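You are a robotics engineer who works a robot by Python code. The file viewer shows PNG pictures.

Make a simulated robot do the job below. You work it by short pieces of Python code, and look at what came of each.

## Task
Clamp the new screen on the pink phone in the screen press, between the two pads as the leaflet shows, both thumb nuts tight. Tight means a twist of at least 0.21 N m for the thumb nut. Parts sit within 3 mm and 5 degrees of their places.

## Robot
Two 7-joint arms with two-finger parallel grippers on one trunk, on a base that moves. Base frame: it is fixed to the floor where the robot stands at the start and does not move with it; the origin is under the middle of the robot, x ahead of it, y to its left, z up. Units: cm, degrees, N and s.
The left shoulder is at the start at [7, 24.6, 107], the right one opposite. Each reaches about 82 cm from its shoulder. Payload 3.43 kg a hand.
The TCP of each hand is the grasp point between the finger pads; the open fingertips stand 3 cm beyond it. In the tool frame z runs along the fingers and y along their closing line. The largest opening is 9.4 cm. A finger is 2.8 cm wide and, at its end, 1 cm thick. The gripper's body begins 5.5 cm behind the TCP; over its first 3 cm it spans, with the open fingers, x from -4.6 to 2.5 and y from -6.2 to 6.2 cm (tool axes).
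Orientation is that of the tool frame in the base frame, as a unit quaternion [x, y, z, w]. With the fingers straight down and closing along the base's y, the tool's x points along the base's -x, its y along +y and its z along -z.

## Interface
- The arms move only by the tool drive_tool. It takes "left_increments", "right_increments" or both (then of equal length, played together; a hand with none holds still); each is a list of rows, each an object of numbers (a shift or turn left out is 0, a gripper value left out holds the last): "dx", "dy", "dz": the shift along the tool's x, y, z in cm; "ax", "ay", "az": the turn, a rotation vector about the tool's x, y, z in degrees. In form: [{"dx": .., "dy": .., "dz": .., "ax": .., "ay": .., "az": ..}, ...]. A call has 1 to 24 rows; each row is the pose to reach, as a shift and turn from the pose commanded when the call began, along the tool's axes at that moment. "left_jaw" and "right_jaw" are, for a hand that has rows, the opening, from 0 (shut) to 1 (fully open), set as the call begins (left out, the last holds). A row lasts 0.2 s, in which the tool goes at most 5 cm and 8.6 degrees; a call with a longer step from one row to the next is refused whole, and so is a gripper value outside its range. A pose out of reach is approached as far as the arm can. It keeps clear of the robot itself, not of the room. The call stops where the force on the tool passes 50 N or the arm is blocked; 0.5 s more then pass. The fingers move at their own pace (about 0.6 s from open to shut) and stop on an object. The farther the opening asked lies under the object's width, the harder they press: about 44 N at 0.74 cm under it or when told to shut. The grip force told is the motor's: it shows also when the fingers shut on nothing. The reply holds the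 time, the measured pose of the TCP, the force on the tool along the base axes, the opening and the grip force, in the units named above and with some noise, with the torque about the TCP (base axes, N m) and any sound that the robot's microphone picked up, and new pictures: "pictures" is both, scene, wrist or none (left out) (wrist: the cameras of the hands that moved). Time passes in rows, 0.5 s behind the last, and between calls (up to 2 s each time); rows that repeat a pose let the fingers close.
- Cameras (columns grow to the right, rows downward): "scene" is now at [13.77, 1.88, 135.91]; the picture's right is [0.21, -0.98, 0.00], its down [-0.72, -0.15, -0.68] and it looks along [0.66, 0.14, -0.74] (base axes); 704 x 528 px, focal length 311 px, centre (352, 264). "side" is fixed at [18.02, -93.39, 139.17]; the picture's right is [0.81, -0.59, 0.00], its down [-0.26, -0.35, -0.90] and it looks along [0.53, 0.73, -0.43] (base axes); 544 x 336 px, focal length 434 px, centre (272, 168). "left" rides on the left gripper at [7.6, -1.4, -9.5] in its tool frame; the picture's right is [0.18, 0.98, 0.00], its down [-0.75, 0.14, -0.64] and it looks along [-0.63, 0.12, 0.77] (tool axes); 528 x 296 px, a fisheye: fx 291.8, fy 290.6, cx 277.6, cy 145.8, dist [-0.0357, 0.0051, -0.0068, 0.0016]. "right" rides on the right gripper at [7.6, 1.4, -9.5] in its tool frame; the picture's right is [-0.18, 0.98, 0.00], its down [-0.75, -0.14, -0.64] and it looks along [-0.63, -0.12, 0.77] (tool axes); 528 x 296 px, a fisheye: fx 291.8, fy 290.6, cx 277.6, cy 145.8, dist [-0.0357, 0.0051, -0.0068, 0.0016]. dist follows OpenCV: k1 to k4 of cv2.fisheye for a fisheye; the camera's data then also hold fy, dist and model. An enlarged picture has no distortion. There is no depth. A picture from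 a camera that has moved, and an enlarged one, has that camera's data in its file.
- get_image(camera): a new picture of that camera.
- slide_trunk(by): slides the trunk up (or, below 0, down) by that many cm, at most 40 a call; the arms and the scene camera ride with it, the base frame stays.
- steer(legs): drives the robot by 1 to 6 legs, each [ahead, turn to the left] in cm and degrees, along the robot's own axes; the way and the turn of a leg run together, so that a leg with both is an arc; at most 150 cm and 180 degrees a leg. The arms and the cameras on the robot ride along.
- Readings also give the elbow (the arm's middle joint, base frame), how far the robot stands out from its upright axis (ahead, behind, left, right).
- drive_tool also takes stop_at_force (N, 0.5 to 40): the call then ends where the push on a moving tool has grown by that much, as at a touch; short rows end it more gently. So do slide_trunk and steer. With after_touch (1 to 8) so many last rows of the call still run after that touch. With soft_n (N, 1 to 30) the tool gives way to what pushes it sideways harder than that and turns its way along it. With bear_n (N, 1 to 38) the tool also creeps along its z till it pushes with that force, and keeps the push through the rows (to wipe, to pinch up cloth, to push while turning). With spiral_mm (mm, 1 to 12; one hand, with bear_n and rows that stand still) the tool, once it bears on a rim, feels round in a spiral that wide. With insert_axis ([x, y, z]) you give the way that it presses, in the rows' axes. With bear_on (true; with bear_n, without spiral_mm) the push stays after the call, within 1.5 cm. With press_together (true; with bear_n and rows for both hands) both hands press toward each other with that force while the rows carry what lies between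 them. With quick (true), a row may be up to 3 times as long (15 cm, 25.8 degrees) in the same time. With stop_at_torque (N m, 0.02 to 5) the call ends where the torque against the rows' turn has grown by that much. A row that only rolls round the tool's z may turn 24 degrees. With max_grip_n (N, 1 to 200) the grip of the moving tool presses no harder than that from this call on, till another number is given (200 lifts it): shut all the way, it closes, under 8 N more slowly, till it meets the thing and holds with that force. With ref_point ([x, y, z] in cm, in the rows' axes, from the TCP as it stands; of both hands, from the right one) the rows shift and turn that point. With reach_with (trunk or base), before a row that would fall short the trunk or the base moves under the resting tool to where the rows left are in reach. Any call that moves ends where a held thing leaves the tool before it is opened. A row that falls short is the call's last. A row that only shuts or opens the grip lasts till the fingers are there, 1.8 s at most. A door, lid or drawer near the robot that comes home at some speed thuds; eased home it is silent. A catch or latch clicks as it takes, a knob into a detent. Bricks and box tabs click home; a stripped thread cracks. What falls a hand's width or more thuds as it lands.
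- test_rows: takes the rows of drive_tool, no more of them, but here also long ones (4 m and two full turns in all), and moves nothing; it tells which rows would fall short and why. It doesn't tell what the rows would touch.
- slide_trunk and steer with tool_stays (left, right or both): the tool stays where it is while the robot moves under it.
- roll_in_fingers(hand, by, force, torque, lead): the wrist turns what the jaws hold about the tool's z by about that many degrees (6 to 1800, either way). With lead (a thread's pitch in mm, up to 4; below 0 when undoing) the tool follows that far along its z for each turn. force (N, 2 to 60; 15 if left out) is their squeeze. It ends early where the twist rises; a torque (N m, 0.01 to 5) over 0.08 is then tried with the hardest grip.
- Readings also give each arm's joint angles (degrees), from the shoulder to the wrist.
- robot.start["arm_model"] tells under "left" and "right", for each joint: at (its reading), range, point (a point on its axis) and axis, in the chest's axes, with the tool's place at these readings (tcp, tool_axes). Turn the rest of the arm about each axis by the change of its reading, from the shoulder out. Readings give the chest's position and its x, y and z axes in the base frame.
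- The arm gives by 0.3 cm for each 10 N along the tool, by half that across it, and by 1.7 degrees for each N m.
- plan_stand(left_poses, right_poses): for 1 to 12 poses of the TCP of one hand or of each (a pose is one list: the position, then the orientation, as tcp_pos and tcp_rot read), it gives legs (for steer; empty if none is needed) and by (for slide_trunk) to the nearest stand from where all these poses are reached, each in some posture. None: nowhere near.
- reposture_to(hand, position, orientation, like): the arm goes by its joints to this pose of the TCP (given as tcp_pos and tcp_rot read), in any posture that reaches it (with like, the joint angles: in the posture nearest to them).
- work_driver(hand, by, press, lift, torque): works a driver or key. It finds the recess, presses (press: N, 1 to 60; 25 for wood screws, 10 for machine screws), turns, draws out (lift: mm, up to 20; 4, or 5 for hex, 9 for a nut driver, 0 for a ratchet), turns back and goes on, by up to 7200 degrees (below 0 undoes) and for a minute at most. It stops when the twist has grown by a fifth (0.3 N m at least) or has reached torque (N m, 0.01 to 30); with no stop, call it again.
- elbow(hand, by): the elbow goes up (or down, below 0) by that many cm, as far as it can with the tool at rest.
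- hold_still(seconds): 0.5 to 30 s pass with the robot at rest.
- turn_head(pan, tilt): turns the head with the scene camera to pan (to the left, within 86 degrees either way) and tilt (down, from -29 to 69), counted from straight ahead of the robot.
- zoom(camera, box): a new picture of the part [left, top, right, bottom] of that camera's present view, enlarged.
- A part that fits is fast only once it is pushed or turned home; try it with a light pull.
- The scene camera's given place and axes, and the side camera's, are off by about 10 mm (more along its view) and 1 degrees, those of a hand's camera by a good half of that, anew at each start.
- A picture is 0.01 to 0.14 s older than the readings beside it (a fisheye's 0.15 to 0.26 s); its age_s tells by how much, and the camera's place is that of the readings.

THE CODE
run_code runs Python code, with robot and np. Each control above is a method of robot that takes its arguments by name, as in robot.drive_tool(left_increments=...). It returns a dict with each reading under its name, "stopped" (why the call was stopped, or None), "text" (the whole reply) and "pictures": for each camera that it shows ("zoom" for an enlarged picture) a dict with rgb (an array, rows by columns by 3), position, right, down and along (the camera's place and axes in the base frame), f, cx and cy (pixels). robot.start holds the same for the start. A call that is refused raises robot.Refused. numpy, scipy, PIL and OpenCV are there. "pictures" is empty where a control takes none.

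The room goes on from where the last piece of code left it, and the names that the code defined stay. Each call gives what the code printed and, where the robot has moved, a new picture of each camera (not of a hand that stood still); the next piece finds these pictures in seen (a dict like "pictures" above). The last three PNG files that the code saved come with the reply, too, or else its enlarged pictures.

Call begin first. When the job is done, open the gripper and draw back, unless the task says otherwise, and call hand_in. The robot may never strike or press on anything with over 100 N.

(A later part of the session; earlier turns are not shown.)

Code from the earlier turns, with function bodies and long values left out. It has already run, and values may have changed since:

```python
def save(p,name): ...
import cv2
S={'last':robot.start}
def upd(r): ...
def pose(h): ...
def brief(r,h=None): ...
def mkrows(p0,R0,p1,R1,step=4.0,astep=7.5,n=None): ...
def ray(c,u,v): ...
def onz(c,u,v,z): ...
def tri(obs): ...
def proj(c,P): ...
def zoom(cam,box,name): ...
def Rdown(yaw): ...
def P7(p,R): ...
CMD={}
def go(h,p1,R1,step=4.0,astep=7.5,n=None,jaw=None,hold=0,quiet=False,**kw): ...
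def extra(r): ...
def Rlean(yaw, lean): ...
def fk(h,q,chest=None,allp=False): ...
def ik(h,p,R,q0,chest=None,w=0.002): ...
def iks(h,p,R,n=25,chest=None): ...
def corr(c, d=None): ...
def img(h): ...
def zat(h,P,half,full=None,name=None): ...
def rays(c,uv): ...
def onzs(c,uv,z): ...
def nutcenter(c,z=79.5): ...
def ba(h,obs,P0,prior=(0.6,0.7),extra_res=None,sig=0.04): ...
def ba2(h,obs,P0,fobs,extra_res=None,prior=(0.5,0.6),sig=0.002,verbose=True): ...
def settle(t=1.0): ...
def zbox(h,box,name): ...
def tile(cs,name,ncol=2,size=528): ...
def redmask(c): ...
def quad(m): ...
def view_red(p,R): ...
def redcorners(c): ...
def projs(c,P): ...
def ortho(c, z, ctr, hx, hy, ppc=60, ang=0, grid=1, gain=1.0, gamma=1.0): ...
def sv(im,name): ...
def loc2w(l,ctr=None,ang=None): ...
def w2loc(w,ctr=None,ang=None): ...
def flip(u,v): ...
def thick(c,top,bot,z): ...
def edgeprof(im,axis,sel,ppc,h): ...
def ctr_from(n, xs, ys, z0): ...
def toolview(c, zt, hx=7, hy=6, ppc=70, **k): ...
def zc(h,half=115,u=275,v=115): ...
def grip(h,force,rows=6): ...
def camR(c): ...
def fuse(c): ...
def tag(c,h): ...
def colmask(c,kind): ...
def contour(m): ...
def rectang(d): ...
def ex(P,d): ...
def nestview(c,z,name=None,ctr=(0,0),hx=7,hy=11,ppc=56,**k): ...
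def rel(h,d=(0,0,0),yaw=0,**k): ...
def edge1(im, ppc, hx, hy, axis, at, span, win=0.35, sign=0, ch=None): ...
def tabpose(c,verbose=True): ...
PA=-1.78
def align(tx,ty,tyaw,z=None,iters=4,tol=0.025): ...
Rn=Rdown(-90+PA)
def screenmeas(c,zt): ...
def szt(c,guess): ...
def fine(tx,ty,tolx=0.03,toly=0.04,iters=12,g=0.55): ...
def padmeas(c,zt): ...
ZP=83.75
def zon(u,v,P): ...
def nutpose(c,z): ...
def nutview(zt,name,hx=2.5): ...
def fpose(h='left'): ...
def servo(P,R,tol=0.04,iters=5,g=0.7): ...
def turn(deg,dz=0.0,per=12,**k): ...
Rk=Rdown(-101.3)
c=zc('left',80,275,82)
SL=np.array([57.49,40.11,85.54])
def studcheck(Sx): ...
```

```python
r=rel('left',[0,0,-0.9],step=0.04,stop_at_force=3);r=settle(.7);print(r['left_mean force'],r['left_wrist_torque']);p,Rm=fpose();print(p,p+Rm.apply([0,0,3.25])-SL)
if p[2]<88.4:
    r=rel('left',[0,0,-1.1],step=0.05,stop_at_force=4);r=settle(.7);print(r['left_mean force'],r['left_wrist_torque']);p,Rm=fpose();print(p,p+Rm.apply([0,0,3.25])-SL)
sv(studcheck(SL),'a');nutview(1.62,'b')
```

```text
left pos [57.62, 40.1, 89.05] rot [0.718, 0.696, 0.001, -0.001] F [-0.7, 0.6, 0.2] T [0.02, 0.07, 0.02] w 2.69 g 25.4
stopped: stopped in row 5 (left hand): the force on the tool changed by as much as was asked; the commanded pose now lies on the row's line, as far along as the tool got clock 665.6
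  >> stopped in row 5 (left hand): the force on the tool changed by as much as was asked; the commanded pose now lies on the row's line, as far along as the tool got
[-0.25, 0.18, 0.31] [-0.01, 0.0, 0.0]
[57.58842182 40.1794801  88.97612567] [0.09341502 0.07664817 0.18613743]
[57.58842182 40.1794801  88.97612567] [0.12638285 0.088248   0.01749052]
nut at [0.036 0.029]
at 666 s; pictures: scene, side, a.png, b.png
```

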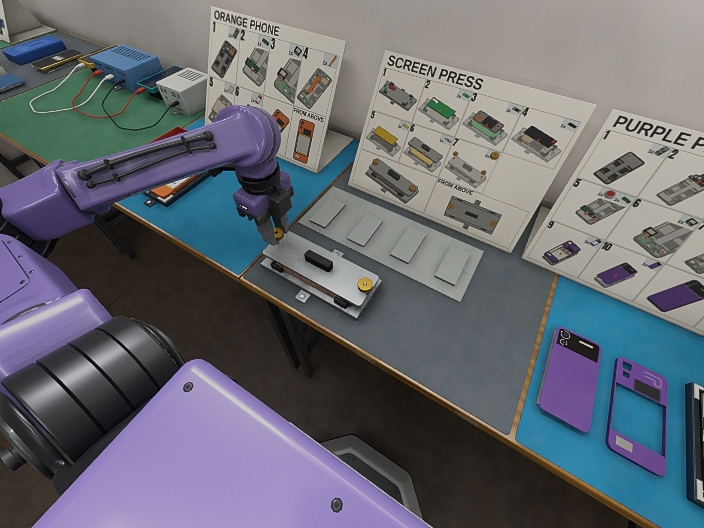

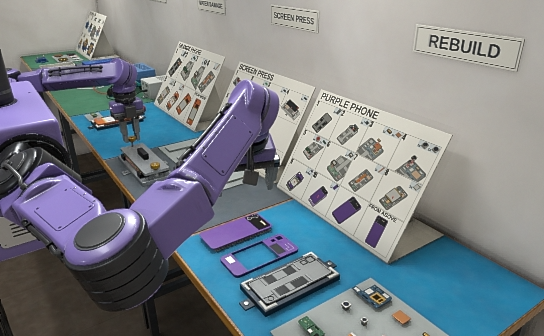

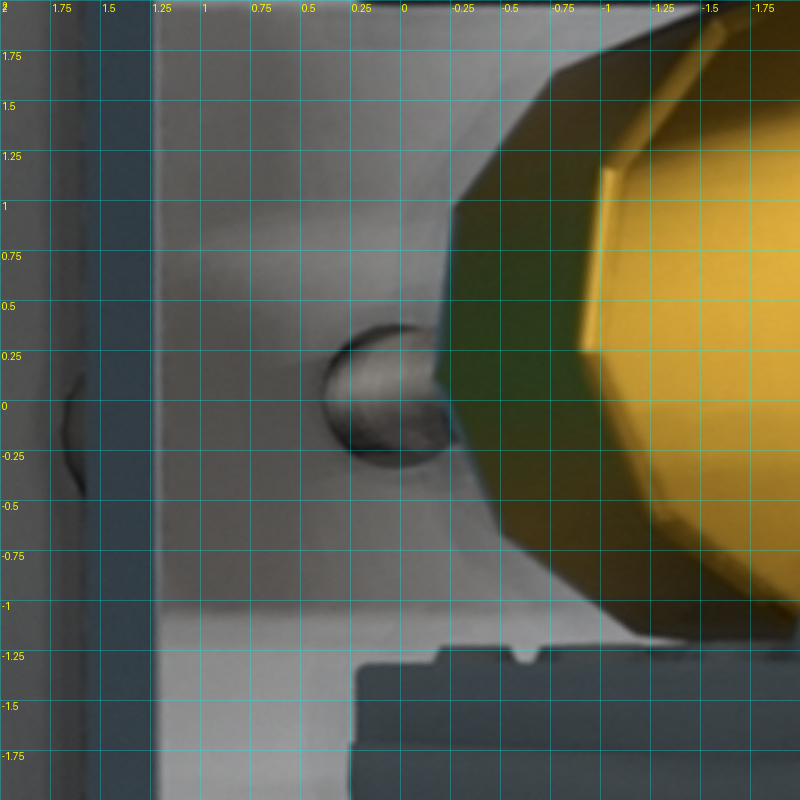

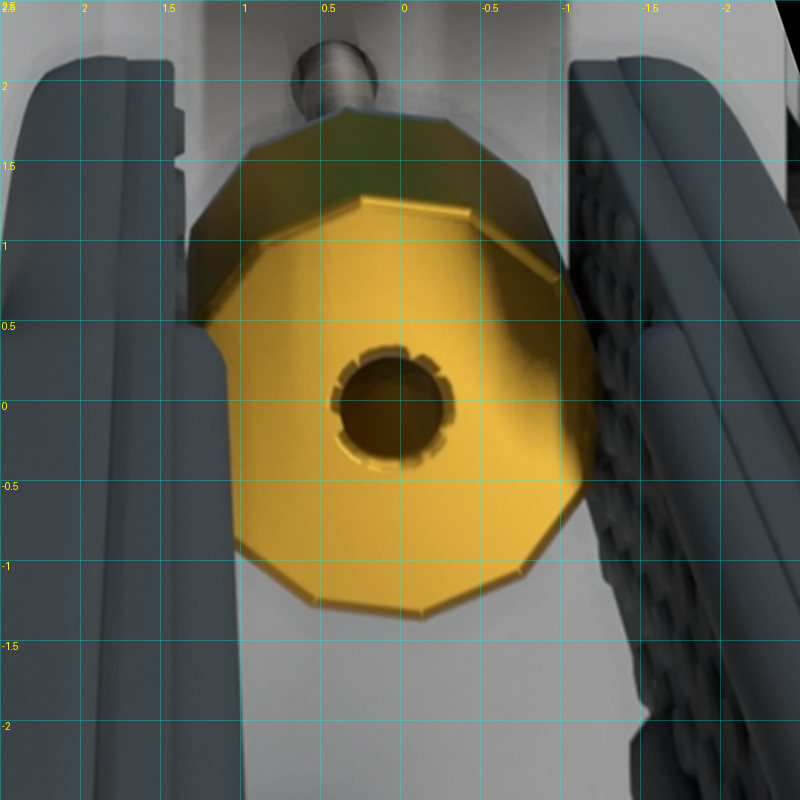

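```python
r=upd(robot.drive_tool(left_increments=[dict(dz=0)]*4,bear_n=4,spiral_mm=1.5));CMD.pop('left',None);brief(r,'left');extra(r)
r=settle(.7);print(r['left_mean force'],r['left_wrist_torque']);p,Rm=fpose();print(p,p+Rm.apply([0,0,3.3])-SL)
nutview(1.62,'b');zoom('scene',[250,205,310,265],'a')
```

```text
left pos [57.47, 40.32, 87.58] rot [0.719, 0.695, -0.004, -0.005] F [-0.9, 0.3, 0.1] T [0.0, 0.02, -0.02] w 2.67 g 25.3
stopped: stopped in row 4 (left hand): it sank and bears again, or is held from two sides; the commanded pose is now the measured one clock 672.9
  >> the left tool went since the first touch: [0.05, 0.24, -1.41]
  >> stopped in row 4 (left hand): it sank and bears again, or is held from two sides; the commanded pose is now the measured one
[0.04, 0.35, 0.82] [0.0, 0.0, 0.0]
[57.52152523 40.33992367 87.55710038] [-0.00515657  0.23178785 -1.28269521]
at 674 s; pictures: scene, left, side, b.png, a.png
```

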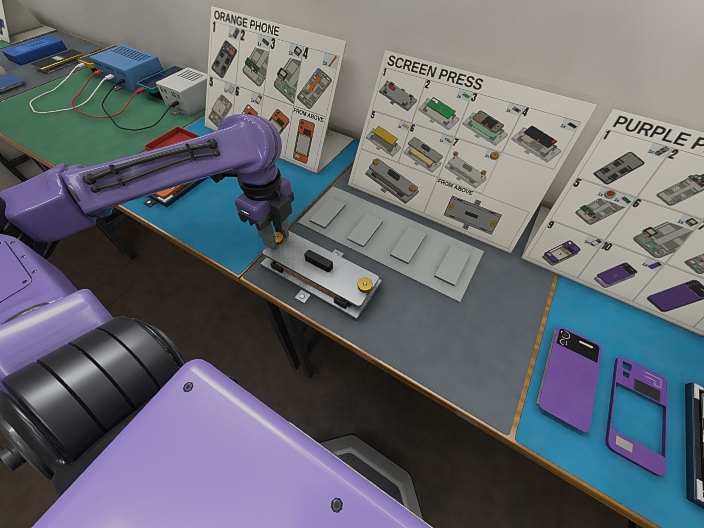

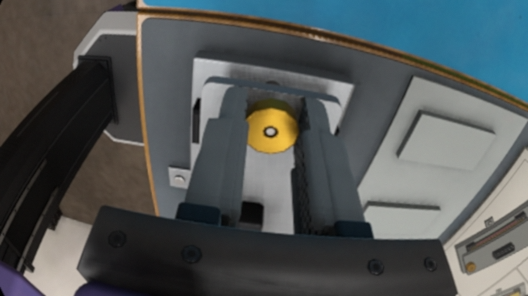

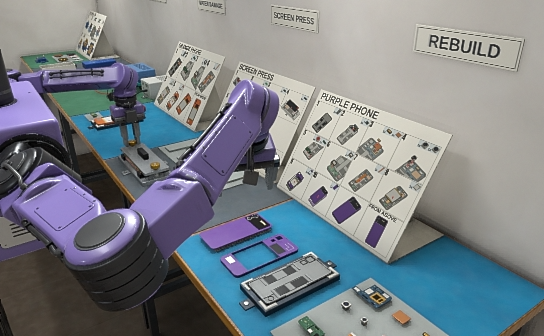

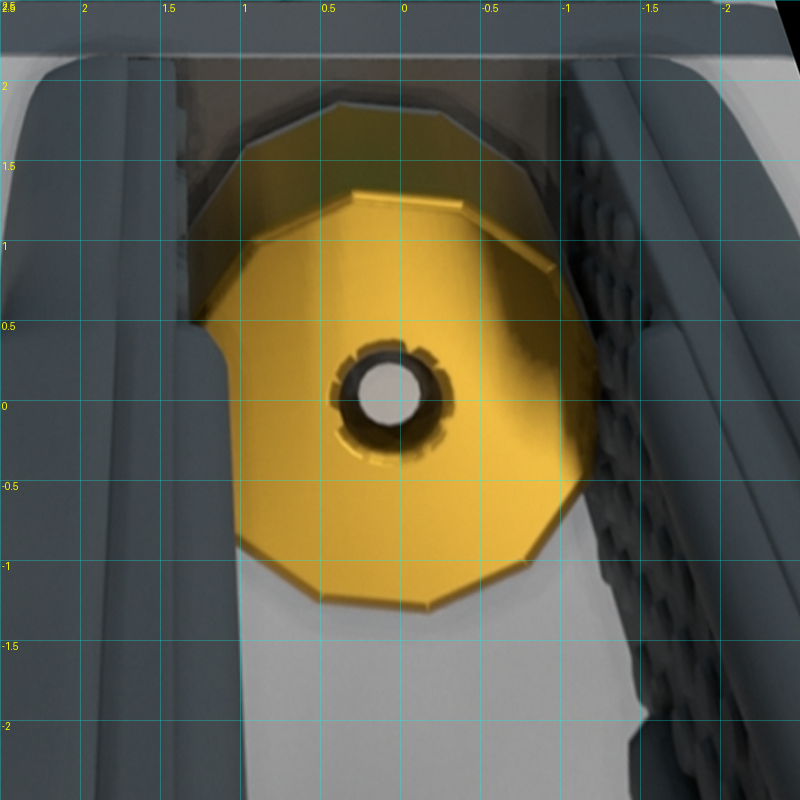

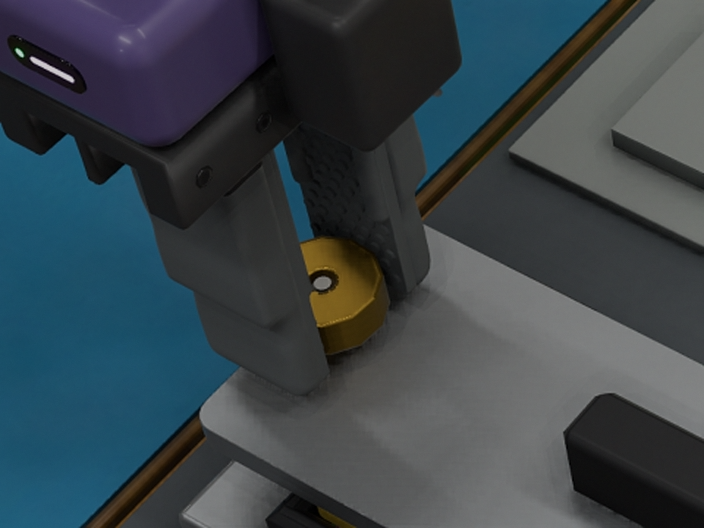

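```python
r=rel('left',jaw=0.4,hold=2,quiet=True)
p,Rm=fpose();CMD['left']=(p,Rm)
r=go('left',[p[0]-0.05,p[1]-0.03,p[2]-0.03],Rn,hold=1,quiet=True)
r=turn(-120,per=18)
settle(.6);p,Rm=fpose();print(p,np.degrees(Rm.apply([0,0,1])[:2]));nutview(1.62,'a')
r=grip('left',20)
r=turn(240,per=12,bear_n=4,stop_at_torque=0.12)
r=settle();print(r['left_mean force'],r['left_wrist_torque']);p,Rm=fpose();print(p);nutview(1.62,'b')
```

```text
left pos [57.45, 40.31, 87.54] rot [-0.248, 0.969, -0.002, 0.001] F [0.8, 0.0, 1.0] T [0.01, 0.02, -0.01] w 3.76 g 0.1
stopped: None clock 677.1
[148.3, 93.0, 31.8, 122.8, -55.9, -111.2, 97.6]
[57.46874715 40.28509243 87.51624373] [ 0.18484691 -0.09301878]
left pos [57.41, 40.14, 87.48] rot [-0.246, 0.969, -0.002, 0.001] F [1.9, -3.0, -0.1] T [-0.02, 0.01, 0.0] w 2.54 g 16.5
stopped: None clock 680.1
left pos [57.36, 40.2, 87.55] rot [0.962, -0.273, 0.002, 0.003] F [-2.7, -3.4, 4.7] T [-0.11, 0.18, 0.02] w 2.54 g 16.3
stopped: None clock 684.8
[152.6, 93.4, 27.5, 122.7, -56.0, -111.3, -142.5]
[-2.68, -3.16, 4.47] [-0.1, 0.16, 0.03]
[57.40189047 40.14765422 87.45676552]
at 686 s; pictures: scene, left, side, a.png, b.png
```

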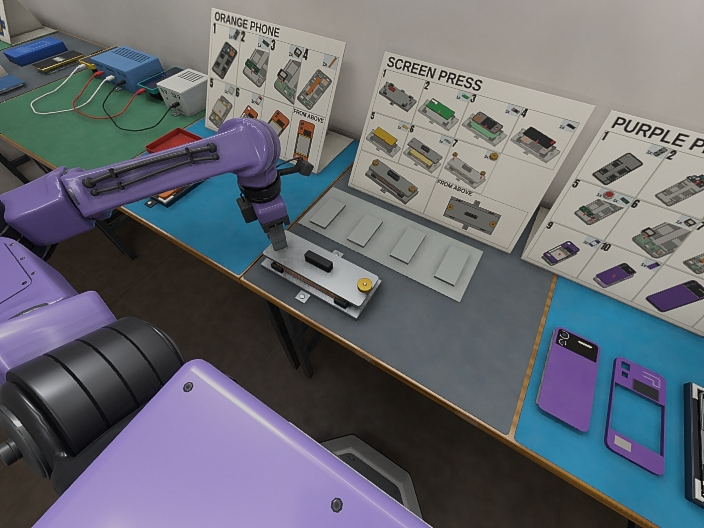

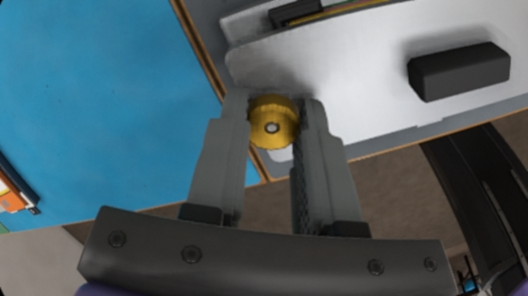

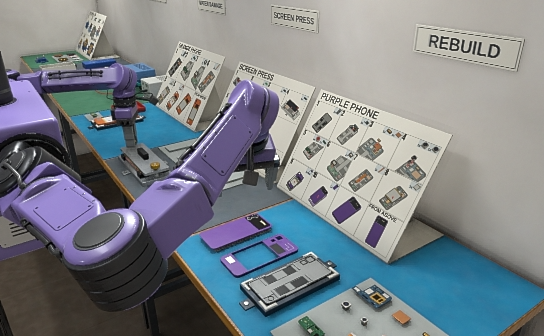

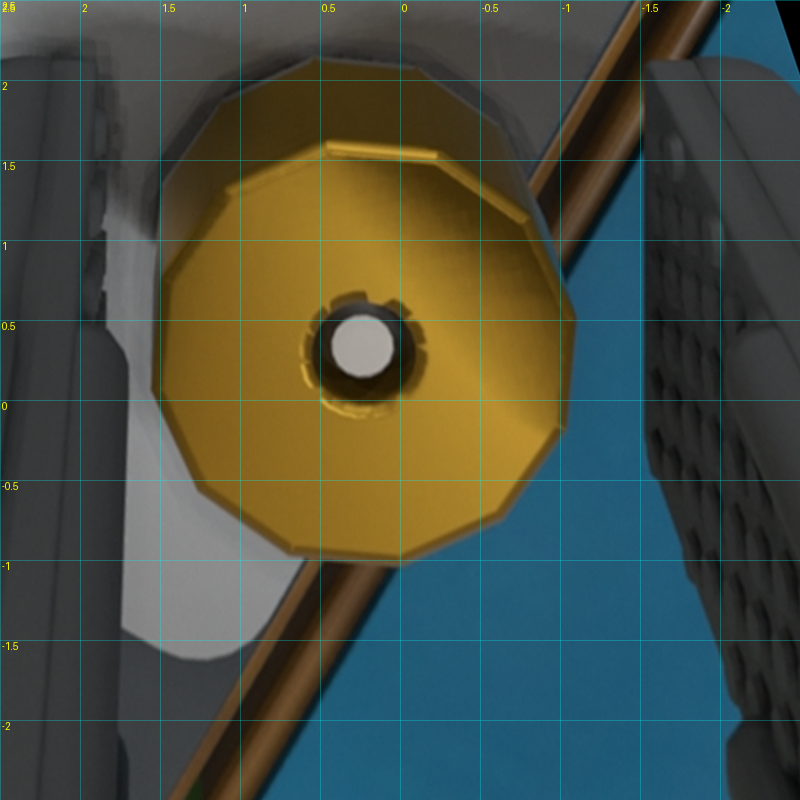

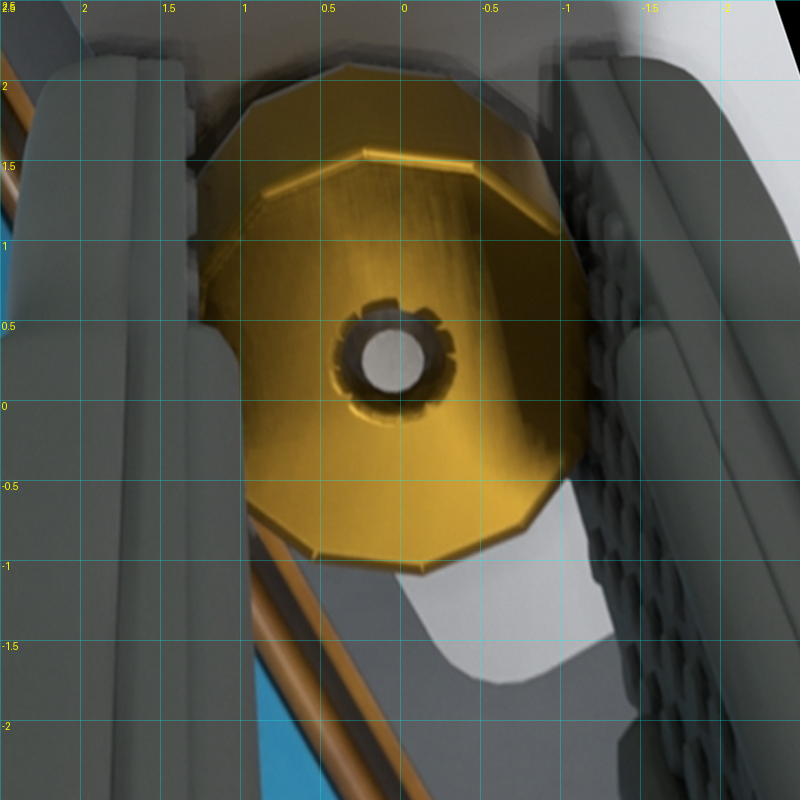

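```python
r=upd(robot.drive_tool(left_increments=[dict(dz=-0.1)]*3,left_jaw=0.42));CMD.pop('left',None)
def nutfit(zt=1.62):
    c=robot.zoom(camera='left',box=[215,65,335,185])['pictures']['zoom'];tag(c,'left')
    im=toolview(c,zt,1,1,200,grid=0).astype(float)
    m=((im[...,2]>0.8*im[...,0])&(im[...,2]>95)).astype(np.uint8);m=cv2.morphologyEx(m,cv2.MORPH_OPEN,np.ones((9,9),np.uint8))
    n,lab,st,ce=cv2.connectedComponentsWithStats(m);i=1+np.argmax(st[1:,4]);x,y=1-(ce[i][1]+.5)/200,1-(ce[i][0]+.5)/200
    return c,np.array([x,y]),2*np.sqrt(st[i,4]/np.pi)/200
out=[]
for yaw in(-200,-110,-20):
    r=go('left',[57.42,40.10,87.45],Rdown(yaw),quiet=True);settle(.7)
    c,xy,dia=nutfit(c['p'][2]*0+1.62+0.1);w=c['p']+c['R'].apply([xy[0],-xy[1],1.7]);out.append((c,xy,w));print(yaw,c['p'].round(2),xy.round(3),round(dia,3),w.round(2))
nutview(1.62,'a')
```

```text
-200 [57.44 40.06 87.38] [0.023 0.077] 0.4 [57.49 40.12 85.68]
-110 [57.35 40.   87.32] [ 0.13  -0.097] 0.398 [57.48 40.09 85.62]
-20 [57.29 40.1  87.32] [-0.116 -0.071] 0.401 [57.43 40.13 85.62]
at 696 s; pictures: scene, left, side, a.png
```

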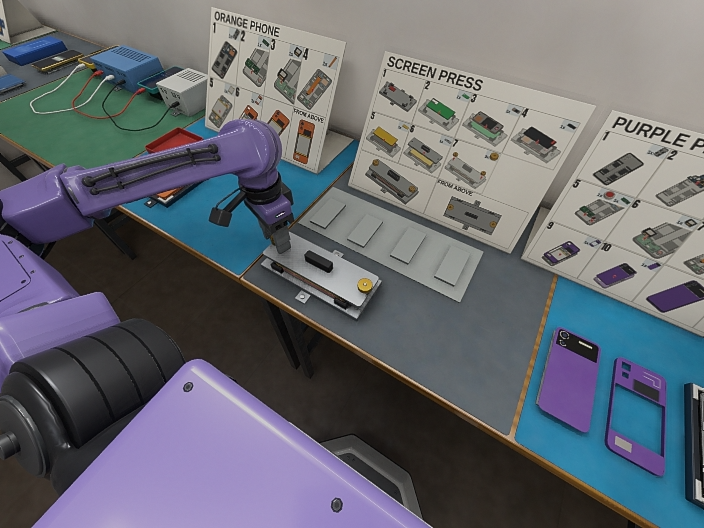

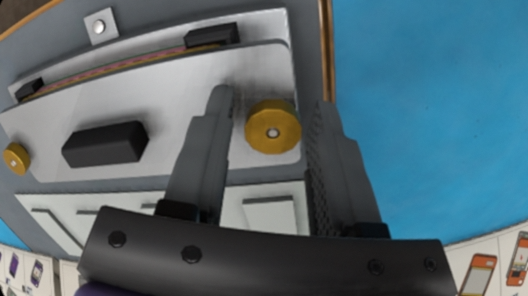

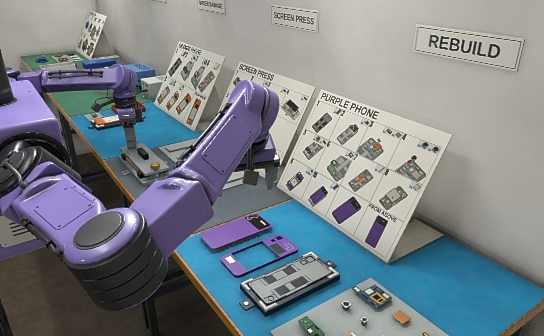

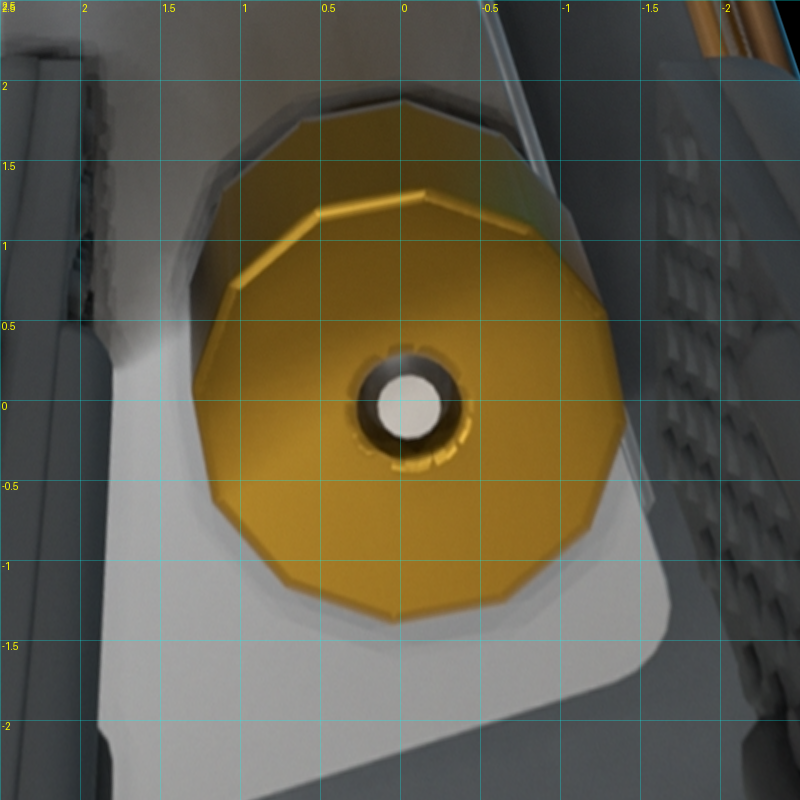

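```python
r=go('left',[57.52,40.12,87.4],Rdown(-90),quiet=True);settle(.6);c,xy,dia=nutfit(1.75);print(c['p'],xy)
r=upd(robot.roll_in_fingers(hand='left',by=900,force=15,torque=0.05,lead=1.0));CMD.pop('left',None);brief(r,'left');extra(r);print(r['left_joint angles'])
r=settle();p,Rm=fpose();print(p);nutview(1.62,'a');zoom('scene',[250,205,310,265],'b')
```

```text
[57.54973674 40.044818   87.34073759] [-0.00573683  0.03141705]
left pos [57.51, 40.16, 87.06] rot [0.707, 0.707, 0.007, -0.003] F [0.0, 0.3, 0.6] T [-0.03, -0.03, 0.01] w 4.17 g 0.1
stopped: None clock 758.8
  >> fingers rolled: 900.0
  >> strokes: 7
[139.1, 91.7, 39.6, 123.3, -57.6, -109.1, -21.0]
[57.51242954 40.16721023 86.98969135]
at 760 s; pictures: scene, left, side, a.png, b.png
```

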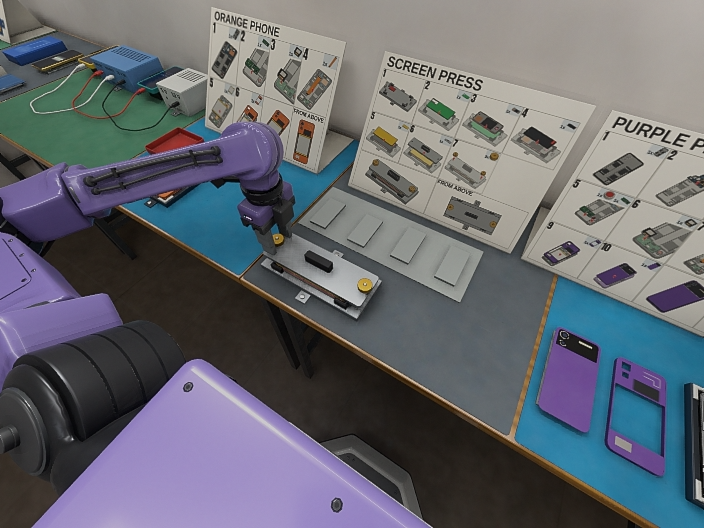

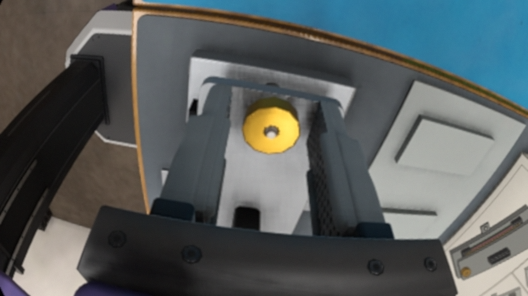

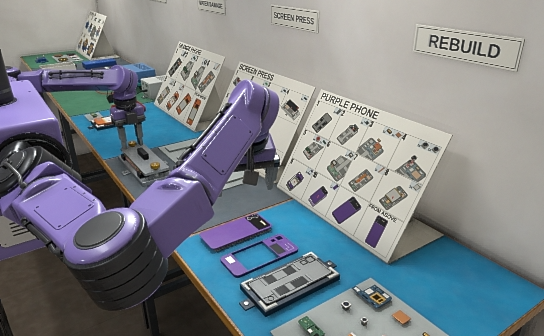

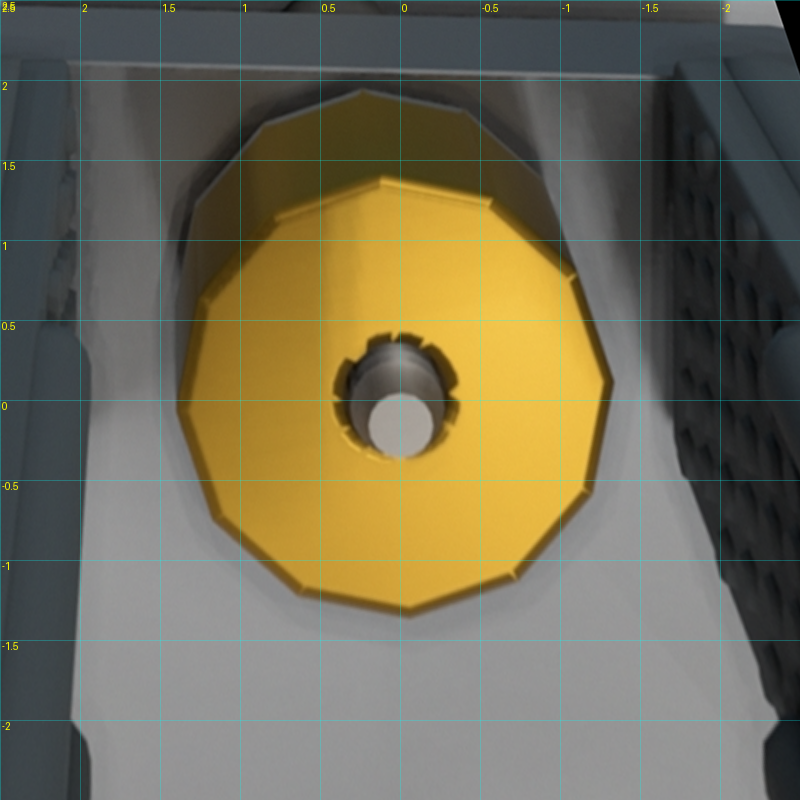

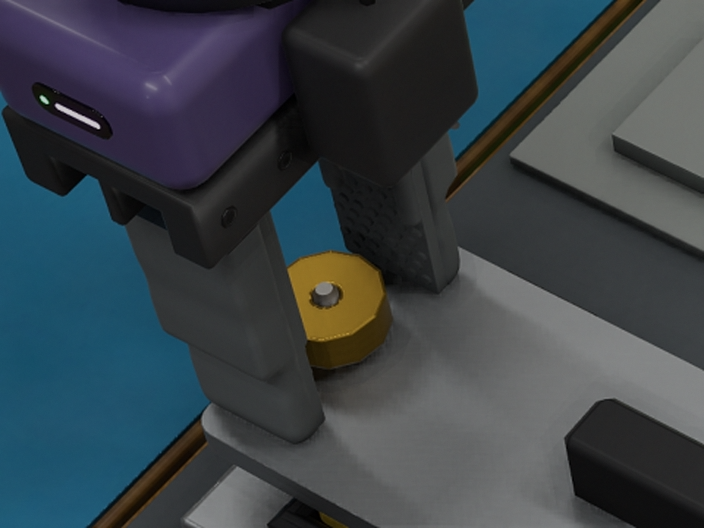

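```python
def center_on(P,yaw,z=87.15):
    p,Rm=fpose();CMD['left']=(p,Rm)
    go('left',[P[0],P[1],z],Rdown(yaw),quiet=True,hold=1)
    for i in range(3):
        settle(.6);p,Rm=fpose();e=np.r_[P[:2],z]-p
        if np.abs(e).max()<0.07:break
        rel('left',e*.7,hold=1,quiet=True)
    print('at',p.round(2),'tilt',np.degrees(Rm.apply([0,0,1])[:2]).round(2),'j7',S['left_joint angles'][6])
def meanT(n=4):
    T=[settle(.5)['left_wrist_torque'] for i in range(n)];return np.mean(T,0).round(3)
SL=np.array([57.47,40.11,85.54])
center_on(SL,20)
print('zero',meanT())
r=grip('left',30);print('gripped',meanT(2))
r=turn(200,per=9,stop_at_torque=0.08)
print(meanT(),S['left_force'])
```

```text
at [57.51 40.06 87.14] tilt [-0.02  0.2 ] j7 88.8
zero [-0.008  0.005  0.   ]
left pos [57.56, 40.2, 87.13] rot [-0.172, 0.985, 0.0, -0.001] F [-0.8, -0.2, -0.6] T [0.03, -0.01, -0.05] w 2.6 g 26.1
stopped: None clock 769.6
gripped [ 0.02   0.045 -0.02 ]
left pos [57.6, 40.21, 87.12] rot [1.0, 0.0, -0.001, -0.001] F [-0.9, -0.7, -0.8] T [0.02, -0.05, -0.02] w 2.55 g 25.5
stopped: None clock 776.2
[140.4, 91.7, 38.5, 122.8, -56.5, -109.4, -111.2]
[ 0.02  -0.038 -0.005] [0.5, 0.4, -1.8]
at 778 s; pictures: scene, left, side
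```

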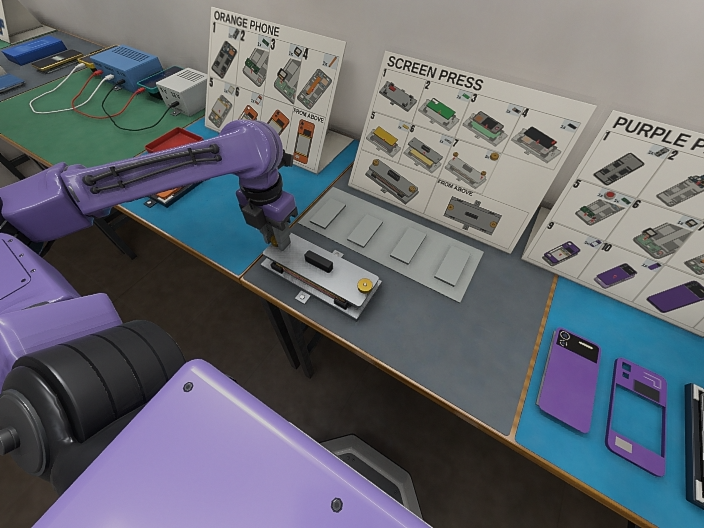

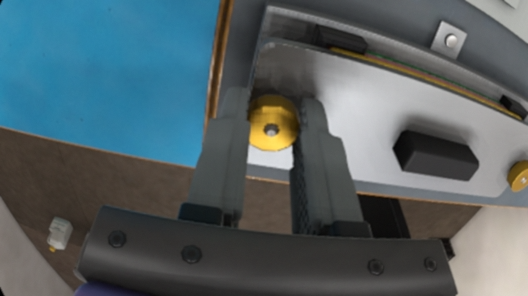

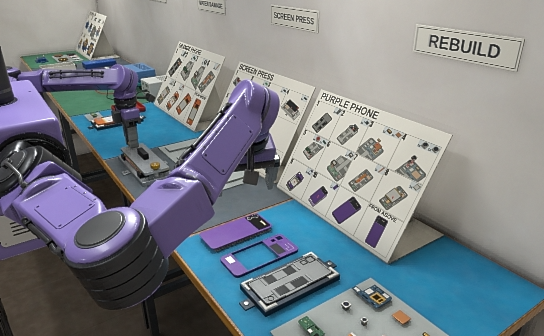

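```python
def stroke(P,lim,deg=200,per=9,force=30,z=87.12,yaw=20):
    upd(robot.drive_tool(left_increments=[dict(dz=0)]*3,left_jaw=0.42));CMD.pop('left',None)
    j7=S['left_joint angles'][6];p,Rm=pose('left');y0=np.degrees(np.arctan2(*Rm.apply([0,1,0])[1::-1]));back=(yaw-y0)%360
    if 100<back<330:
        n=int(np.ceil((back-30)/18));upd(robot.drive_tool(left_increments=[dict(az=-(back-30)*i/n) for i in range(1,n+1)]))
    center_on(P,yaw,z)
    grip('left',force)
    r=turn(deg,per=per,stop_at_torque=lim)
    p,Rm=pose('left');y1=np.degrees(np.arctan2(*Rm.apply([0,1,0])[1::-1]))
    print('turned',round((yaw-y1)%360,1),'T',meanT(),S['left_force']);return r
r=stroke(SL,0.08)
nutview(1.72,'a')
```

```text
at [57.54 40.05 87.15] tilt [ 0.  -0.1] j7 88.5
left pos [57.56, 40.24, 87.17] rot [-0.173, 0.985, 0.0, 0.0] F [-1.7, 3.5, 0.7] T [-0.01, -0.01, 0.03] w 2.7 g 27.9
stopped: None clock 790.4
left pos [57.45, 40.25, 87.11] rot [1.0, -0.001, -0.003, -0.001] F [-6.5, 0.4, 0.2] T [0.02, 0.03, 0.06] w 2.7 g 28.1
stopped: None clock 796.8
[139.0, 91.3, 39.6, 122.6, -56.3, -109.1, -111.5]
turned 110.1 T [-0.01   0.055  0.048] [-4.4, 1.2, 0.1]
at 799 s; pictures: scene, side, a.png
```

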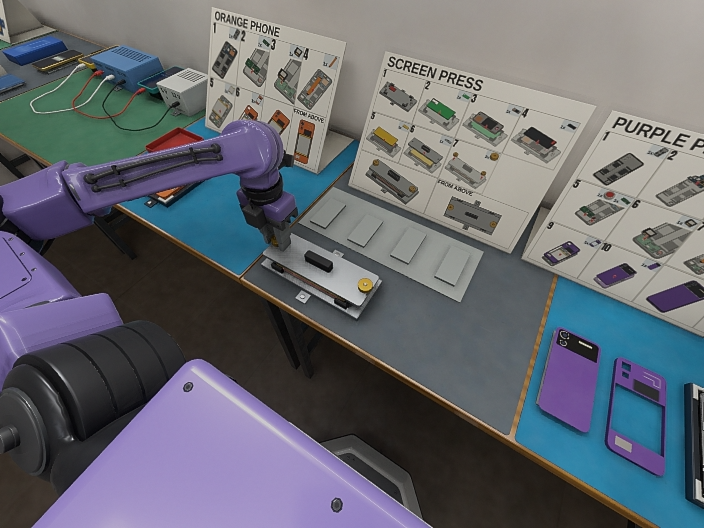

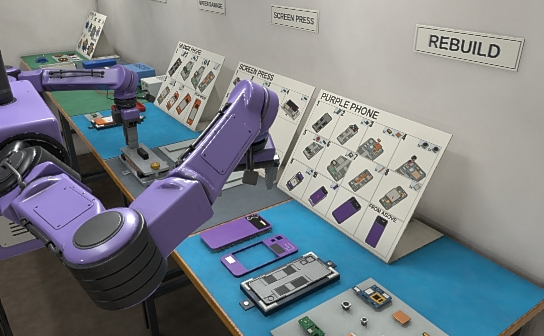

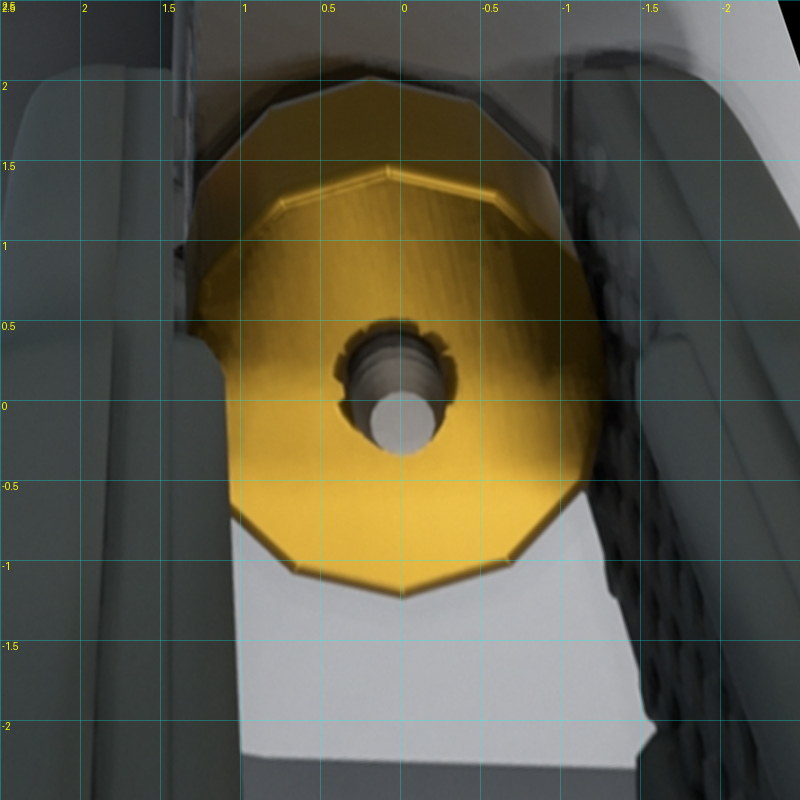

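```python
def yawof(): return np.degrees(np.arctan2(*pose('left')[1].apply([0,1,0])[1::-1]))-90
def openj():
    upd(robot.drive_tool(left_increments=[dict(dz=0)]*3,left_jaw=0.42));CMD.pop('left',None)
def windback(yaw):
    back=(yaw-yawof())%360
    if 60<back<330:
        n=int(np.ceil((back-20)/18));upd(robot.drive_tool(left_increments=[dict(az=-(back-20)*i/n) for i in range(1,n+1)]));CMD.pop('left',None)
def stroke(P,lim,deg=200,per=9,force=30,z=87.1,yaw=20):
    openj();windback(yaw);center_on(P,yaw,z)
    grip('left',force);y0=yawof()
    r=turn(deg,per=per,stop_at_torque=lim)
    print('turned',round((y0-yawof())%360,1),'T',meanT(),S['left_force']);return r
def hop(P,yaw=10):
    openj();p,Rm=pose('left');go('left',p+[0,0,4.2],Rm,step=1.2,quiet=True);windback(yaw)
    go('left',[P[0],P[1],91.3],Rdown(yaw),step=3,quiet=True);go('left',[P[0],P[1],88.9],Rdown(yaw),step=1,quiet=True)
    go('left',[P[0],P[1],87.2],Rdown(yaw),step=.4,stop_at_force=4,quiet=True)
SR=np.array([56.87,19.30,85.54])
hop(SR)
r=stroke(SR,0.07,yaw=10)
if not r['stopped']: r=stroke(SR,0.07,yaw=10)
nutview(1.72,'a')
```

```text
at [56.8  19.31 87.11] tilt [0.21 0.15] j7 101.6
left pos [56.69, 19.3, 87.14] rot [-0.088, 0.996, 0.0, 0.002] F [-0.8, 1.0, 0.8] T [0.02, 0.0, 0.01] w 2.7 g 29.9
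stopped: None clock 815.1
left pos [56.74, 19.31, 87.09] rot [0.996, -0.088, 0.001, -0.001] F [2.0, 1.6, -0.3] T [0.0, -0.01, 0.05] w 2.7 g 29.3
stopped: None clock 820.7
[102.7, 57.9, 75.1, 127.7, -56.8, -99.4, -88.9]
turned 200.2 T [-0.018 -0.032  0.027] [2.7, 1.4, -0.1]
at [56.85 19.3  87.1 ] tilt [ 0.01 -0.18] j7 100.7
left pos [56.9, 19.3, 87.16] rot [-0.088, 0.996, -0.001, 0.001] F [-0.7, 5.7, 0.5] T [-0.03, 0.0, 0.01] w 2.52 g 26.5
stopped: None clock 831.7
left pos [56.77, 19.33, 87.08] rot [0.996, -0.09, 0.001, -0.002] F [-1.0, 3.3, 0.0] T [-0.01, -0.05, 0.07] w 2.52 g 26.8
stopped: None clock 838.5
[103.2, 57.7, 74.6, 127.6, -56.4, -99.4, -89.1]
turned 200.4 T [-0.022 -0.023  0.028] [-2.1, 3.0, 1.0]
at 840 s; pictures: scene, left, side, a.png
```

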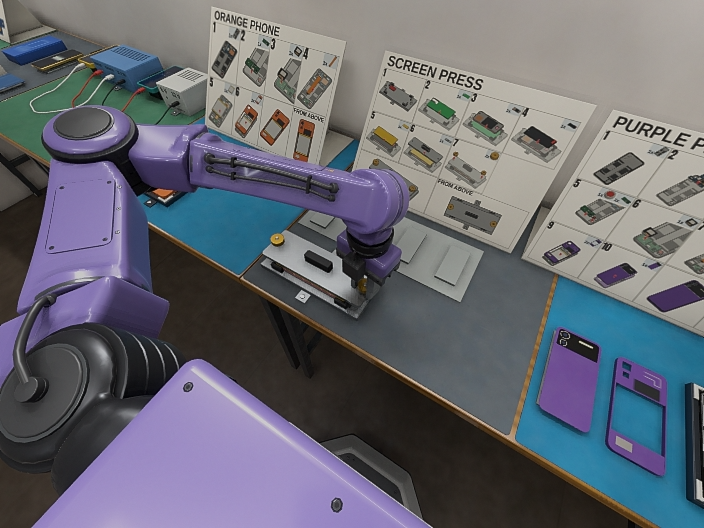

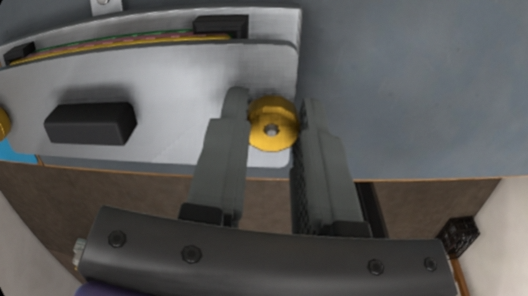

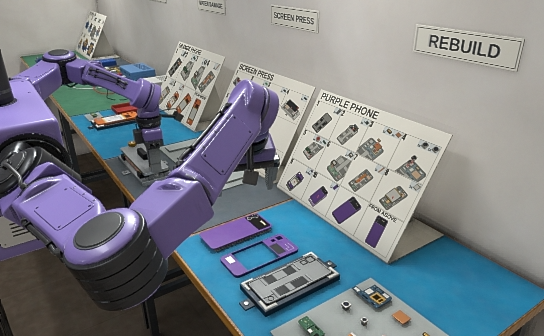

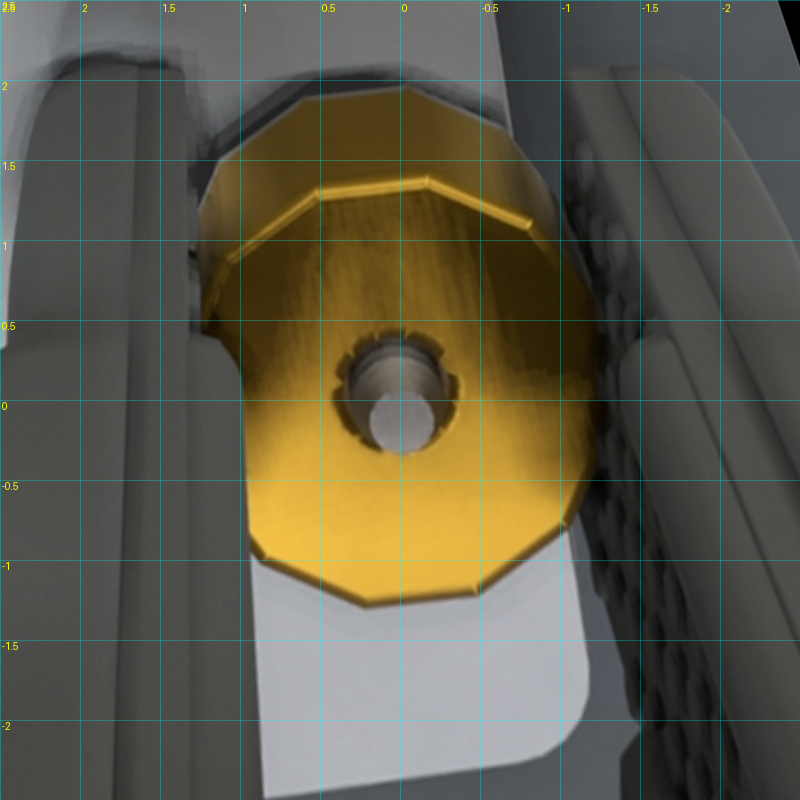

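```python
for i in range(2):
    r=stroke(SR,0.08,yaw=10)
    if r['stopped']:break
nutview(1.72,'a');zoom('scene',[255,215,385,325],'b')
```

```text
at [56.83 19.23 87.07] tilt [0.02 0.16] j7 101.6
left pos [56.78, 19.29, 87.26] rot [-0.088, 0.996, 0.002, 0.0] F [-1.3, 2.4, 0.7] T [0.04, -0.01, 0.02] w 2.69 g 29.3
stopped: None clock 849.7
left pos [56.79, 19.31, 87.23] rot [0.759, 0.651, 0.002, 0.0] F [-0.4, 0.8, -0.4] T [0.02, -0.03, -0.08] w 2.69 g 28.6
stopped: stopped in row 14 (left hand): the torque grew by the amount asked; the commanded pose is now the measured one clock 853.8
  >> stopped in row 14 (left hand): the torque grew by the amount asked; the commanded pose is now the measured one
[114.3, 55.5, 63.3, 127.7, -55.8, -91.9, -1.3]
turned 108.9 T [-0.01  -0.018 -0.02 ] [-0.3, 1.0, 0.7]
at 856 s; pictures: scene, left, side, a.png, b.png
```

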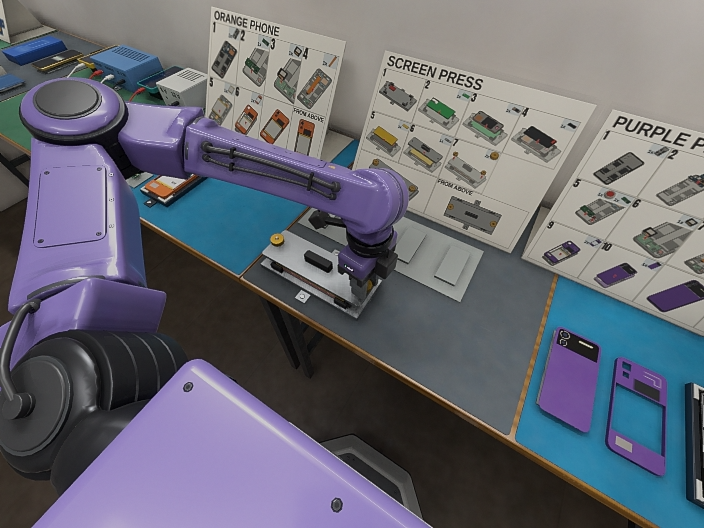

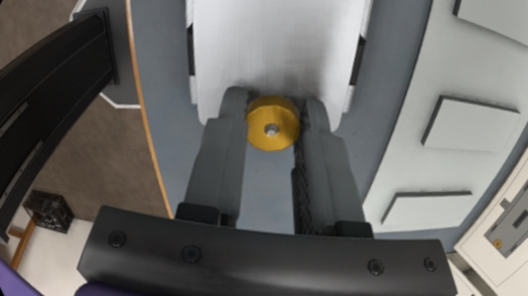

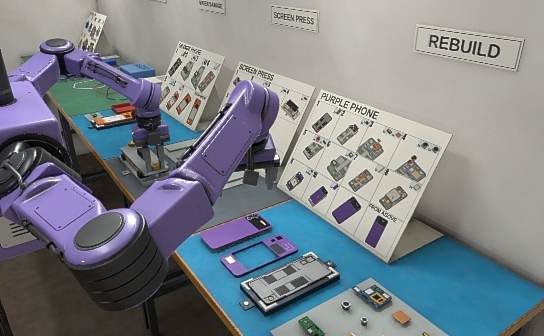

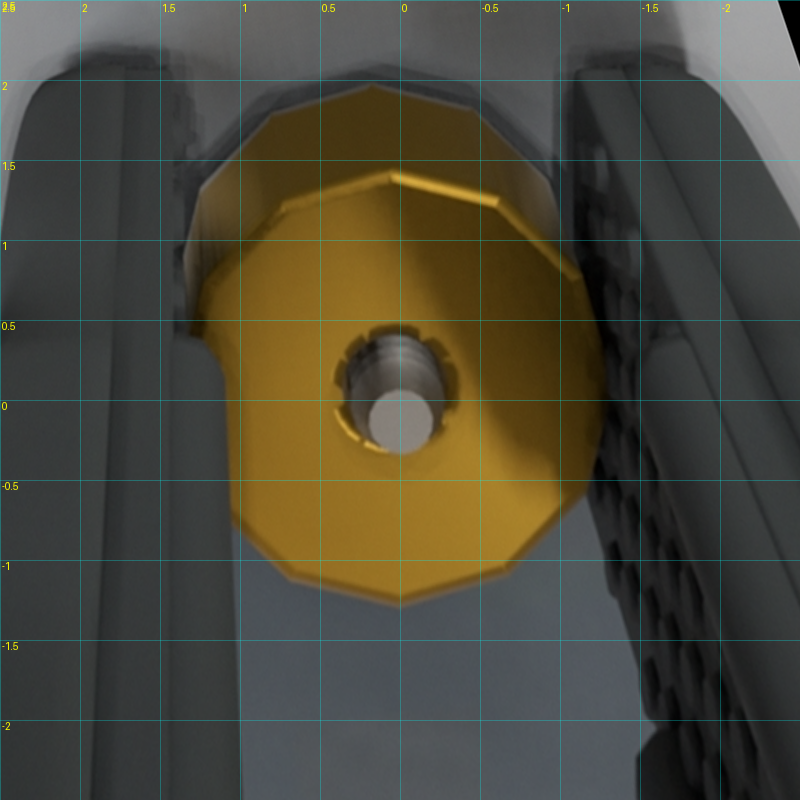

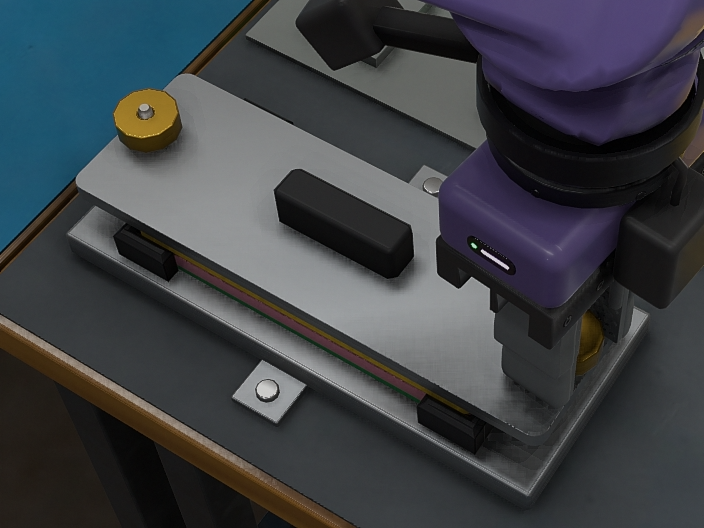

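```python
def tighten(target,step=4,maxdeg=100):
    y0=yawof();log=[]
    for i in range(int(maxdeg/step)):
        r=upd(robot.drive_tool(left_increments=[dict(az=step/2),dict(az=step),dict(az=step)]));extra(r)
        tz=np.mean([r['left_wrist_torque'][2],settle(.5)['left_wrist_torque'][2]]);log.append((round((y0-yawof()+30)%360-30,1),round(tz,3),r['left_gripper_width']))
        if tz>=target or r['stopped'] or S['left_joint angles'][6]<-160:break
    CMD.pop('left',None);print([(float(a),float(b),c) for a,b,c in log]);T=meanT();print('held T',T,S['left_force']);return T[2]
r=rel('left',jaw=0.0,max_grip_n=200,hold=4)
t=tighten(0.14)
```

```text
left pos [56.79, 19.31, 87.23] rot [0.756, 0.654, 0.002, 0.0] F [0.0, 0.4, 0.4] T [0.01, 0.0, 0.01] w 2.7 g 43.4
stopped: None clock 856.9
[(3.9, 0.075, 2.7), (8.1, 0.075, 2.7), (11.8, 0.07, 2.7), (16.0, 0.085, 2.7), (20.0, 0.075, 2.7), (24.0, 0.08, 2.7), (28.0, 0.08, 2.7), (32.2, 0.05, 2.7), (35.8, 0.07, 2.7), (39.7, 0.095, 2.7), (43.8, 0.07, 2.7), (48.1, 0.09, 2.7), (52.2, 0.075, 2.7), (55.6, 0.06, 2.7), (59.9, 0.1, 2.7), (64.0, 0.07, 2.7), (68.2, 0.08, 2.7), (71.6, 0.07, 2.7), (75.8, 0.1, 2.7), (80.0, 0.11, 2.7), (84.1, 0.105, 2.7), (87.9, 0.1, 2.7), (91.8, 0.1, 2.7), (95.9, 0.12, 2.7), (99.9, 0.085, 2.7)]
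held T [ 0.012 -0.008  0.04 ] [-2.5, -1.6, 0.9]
at 894 s; pictures: scene, left, side
```

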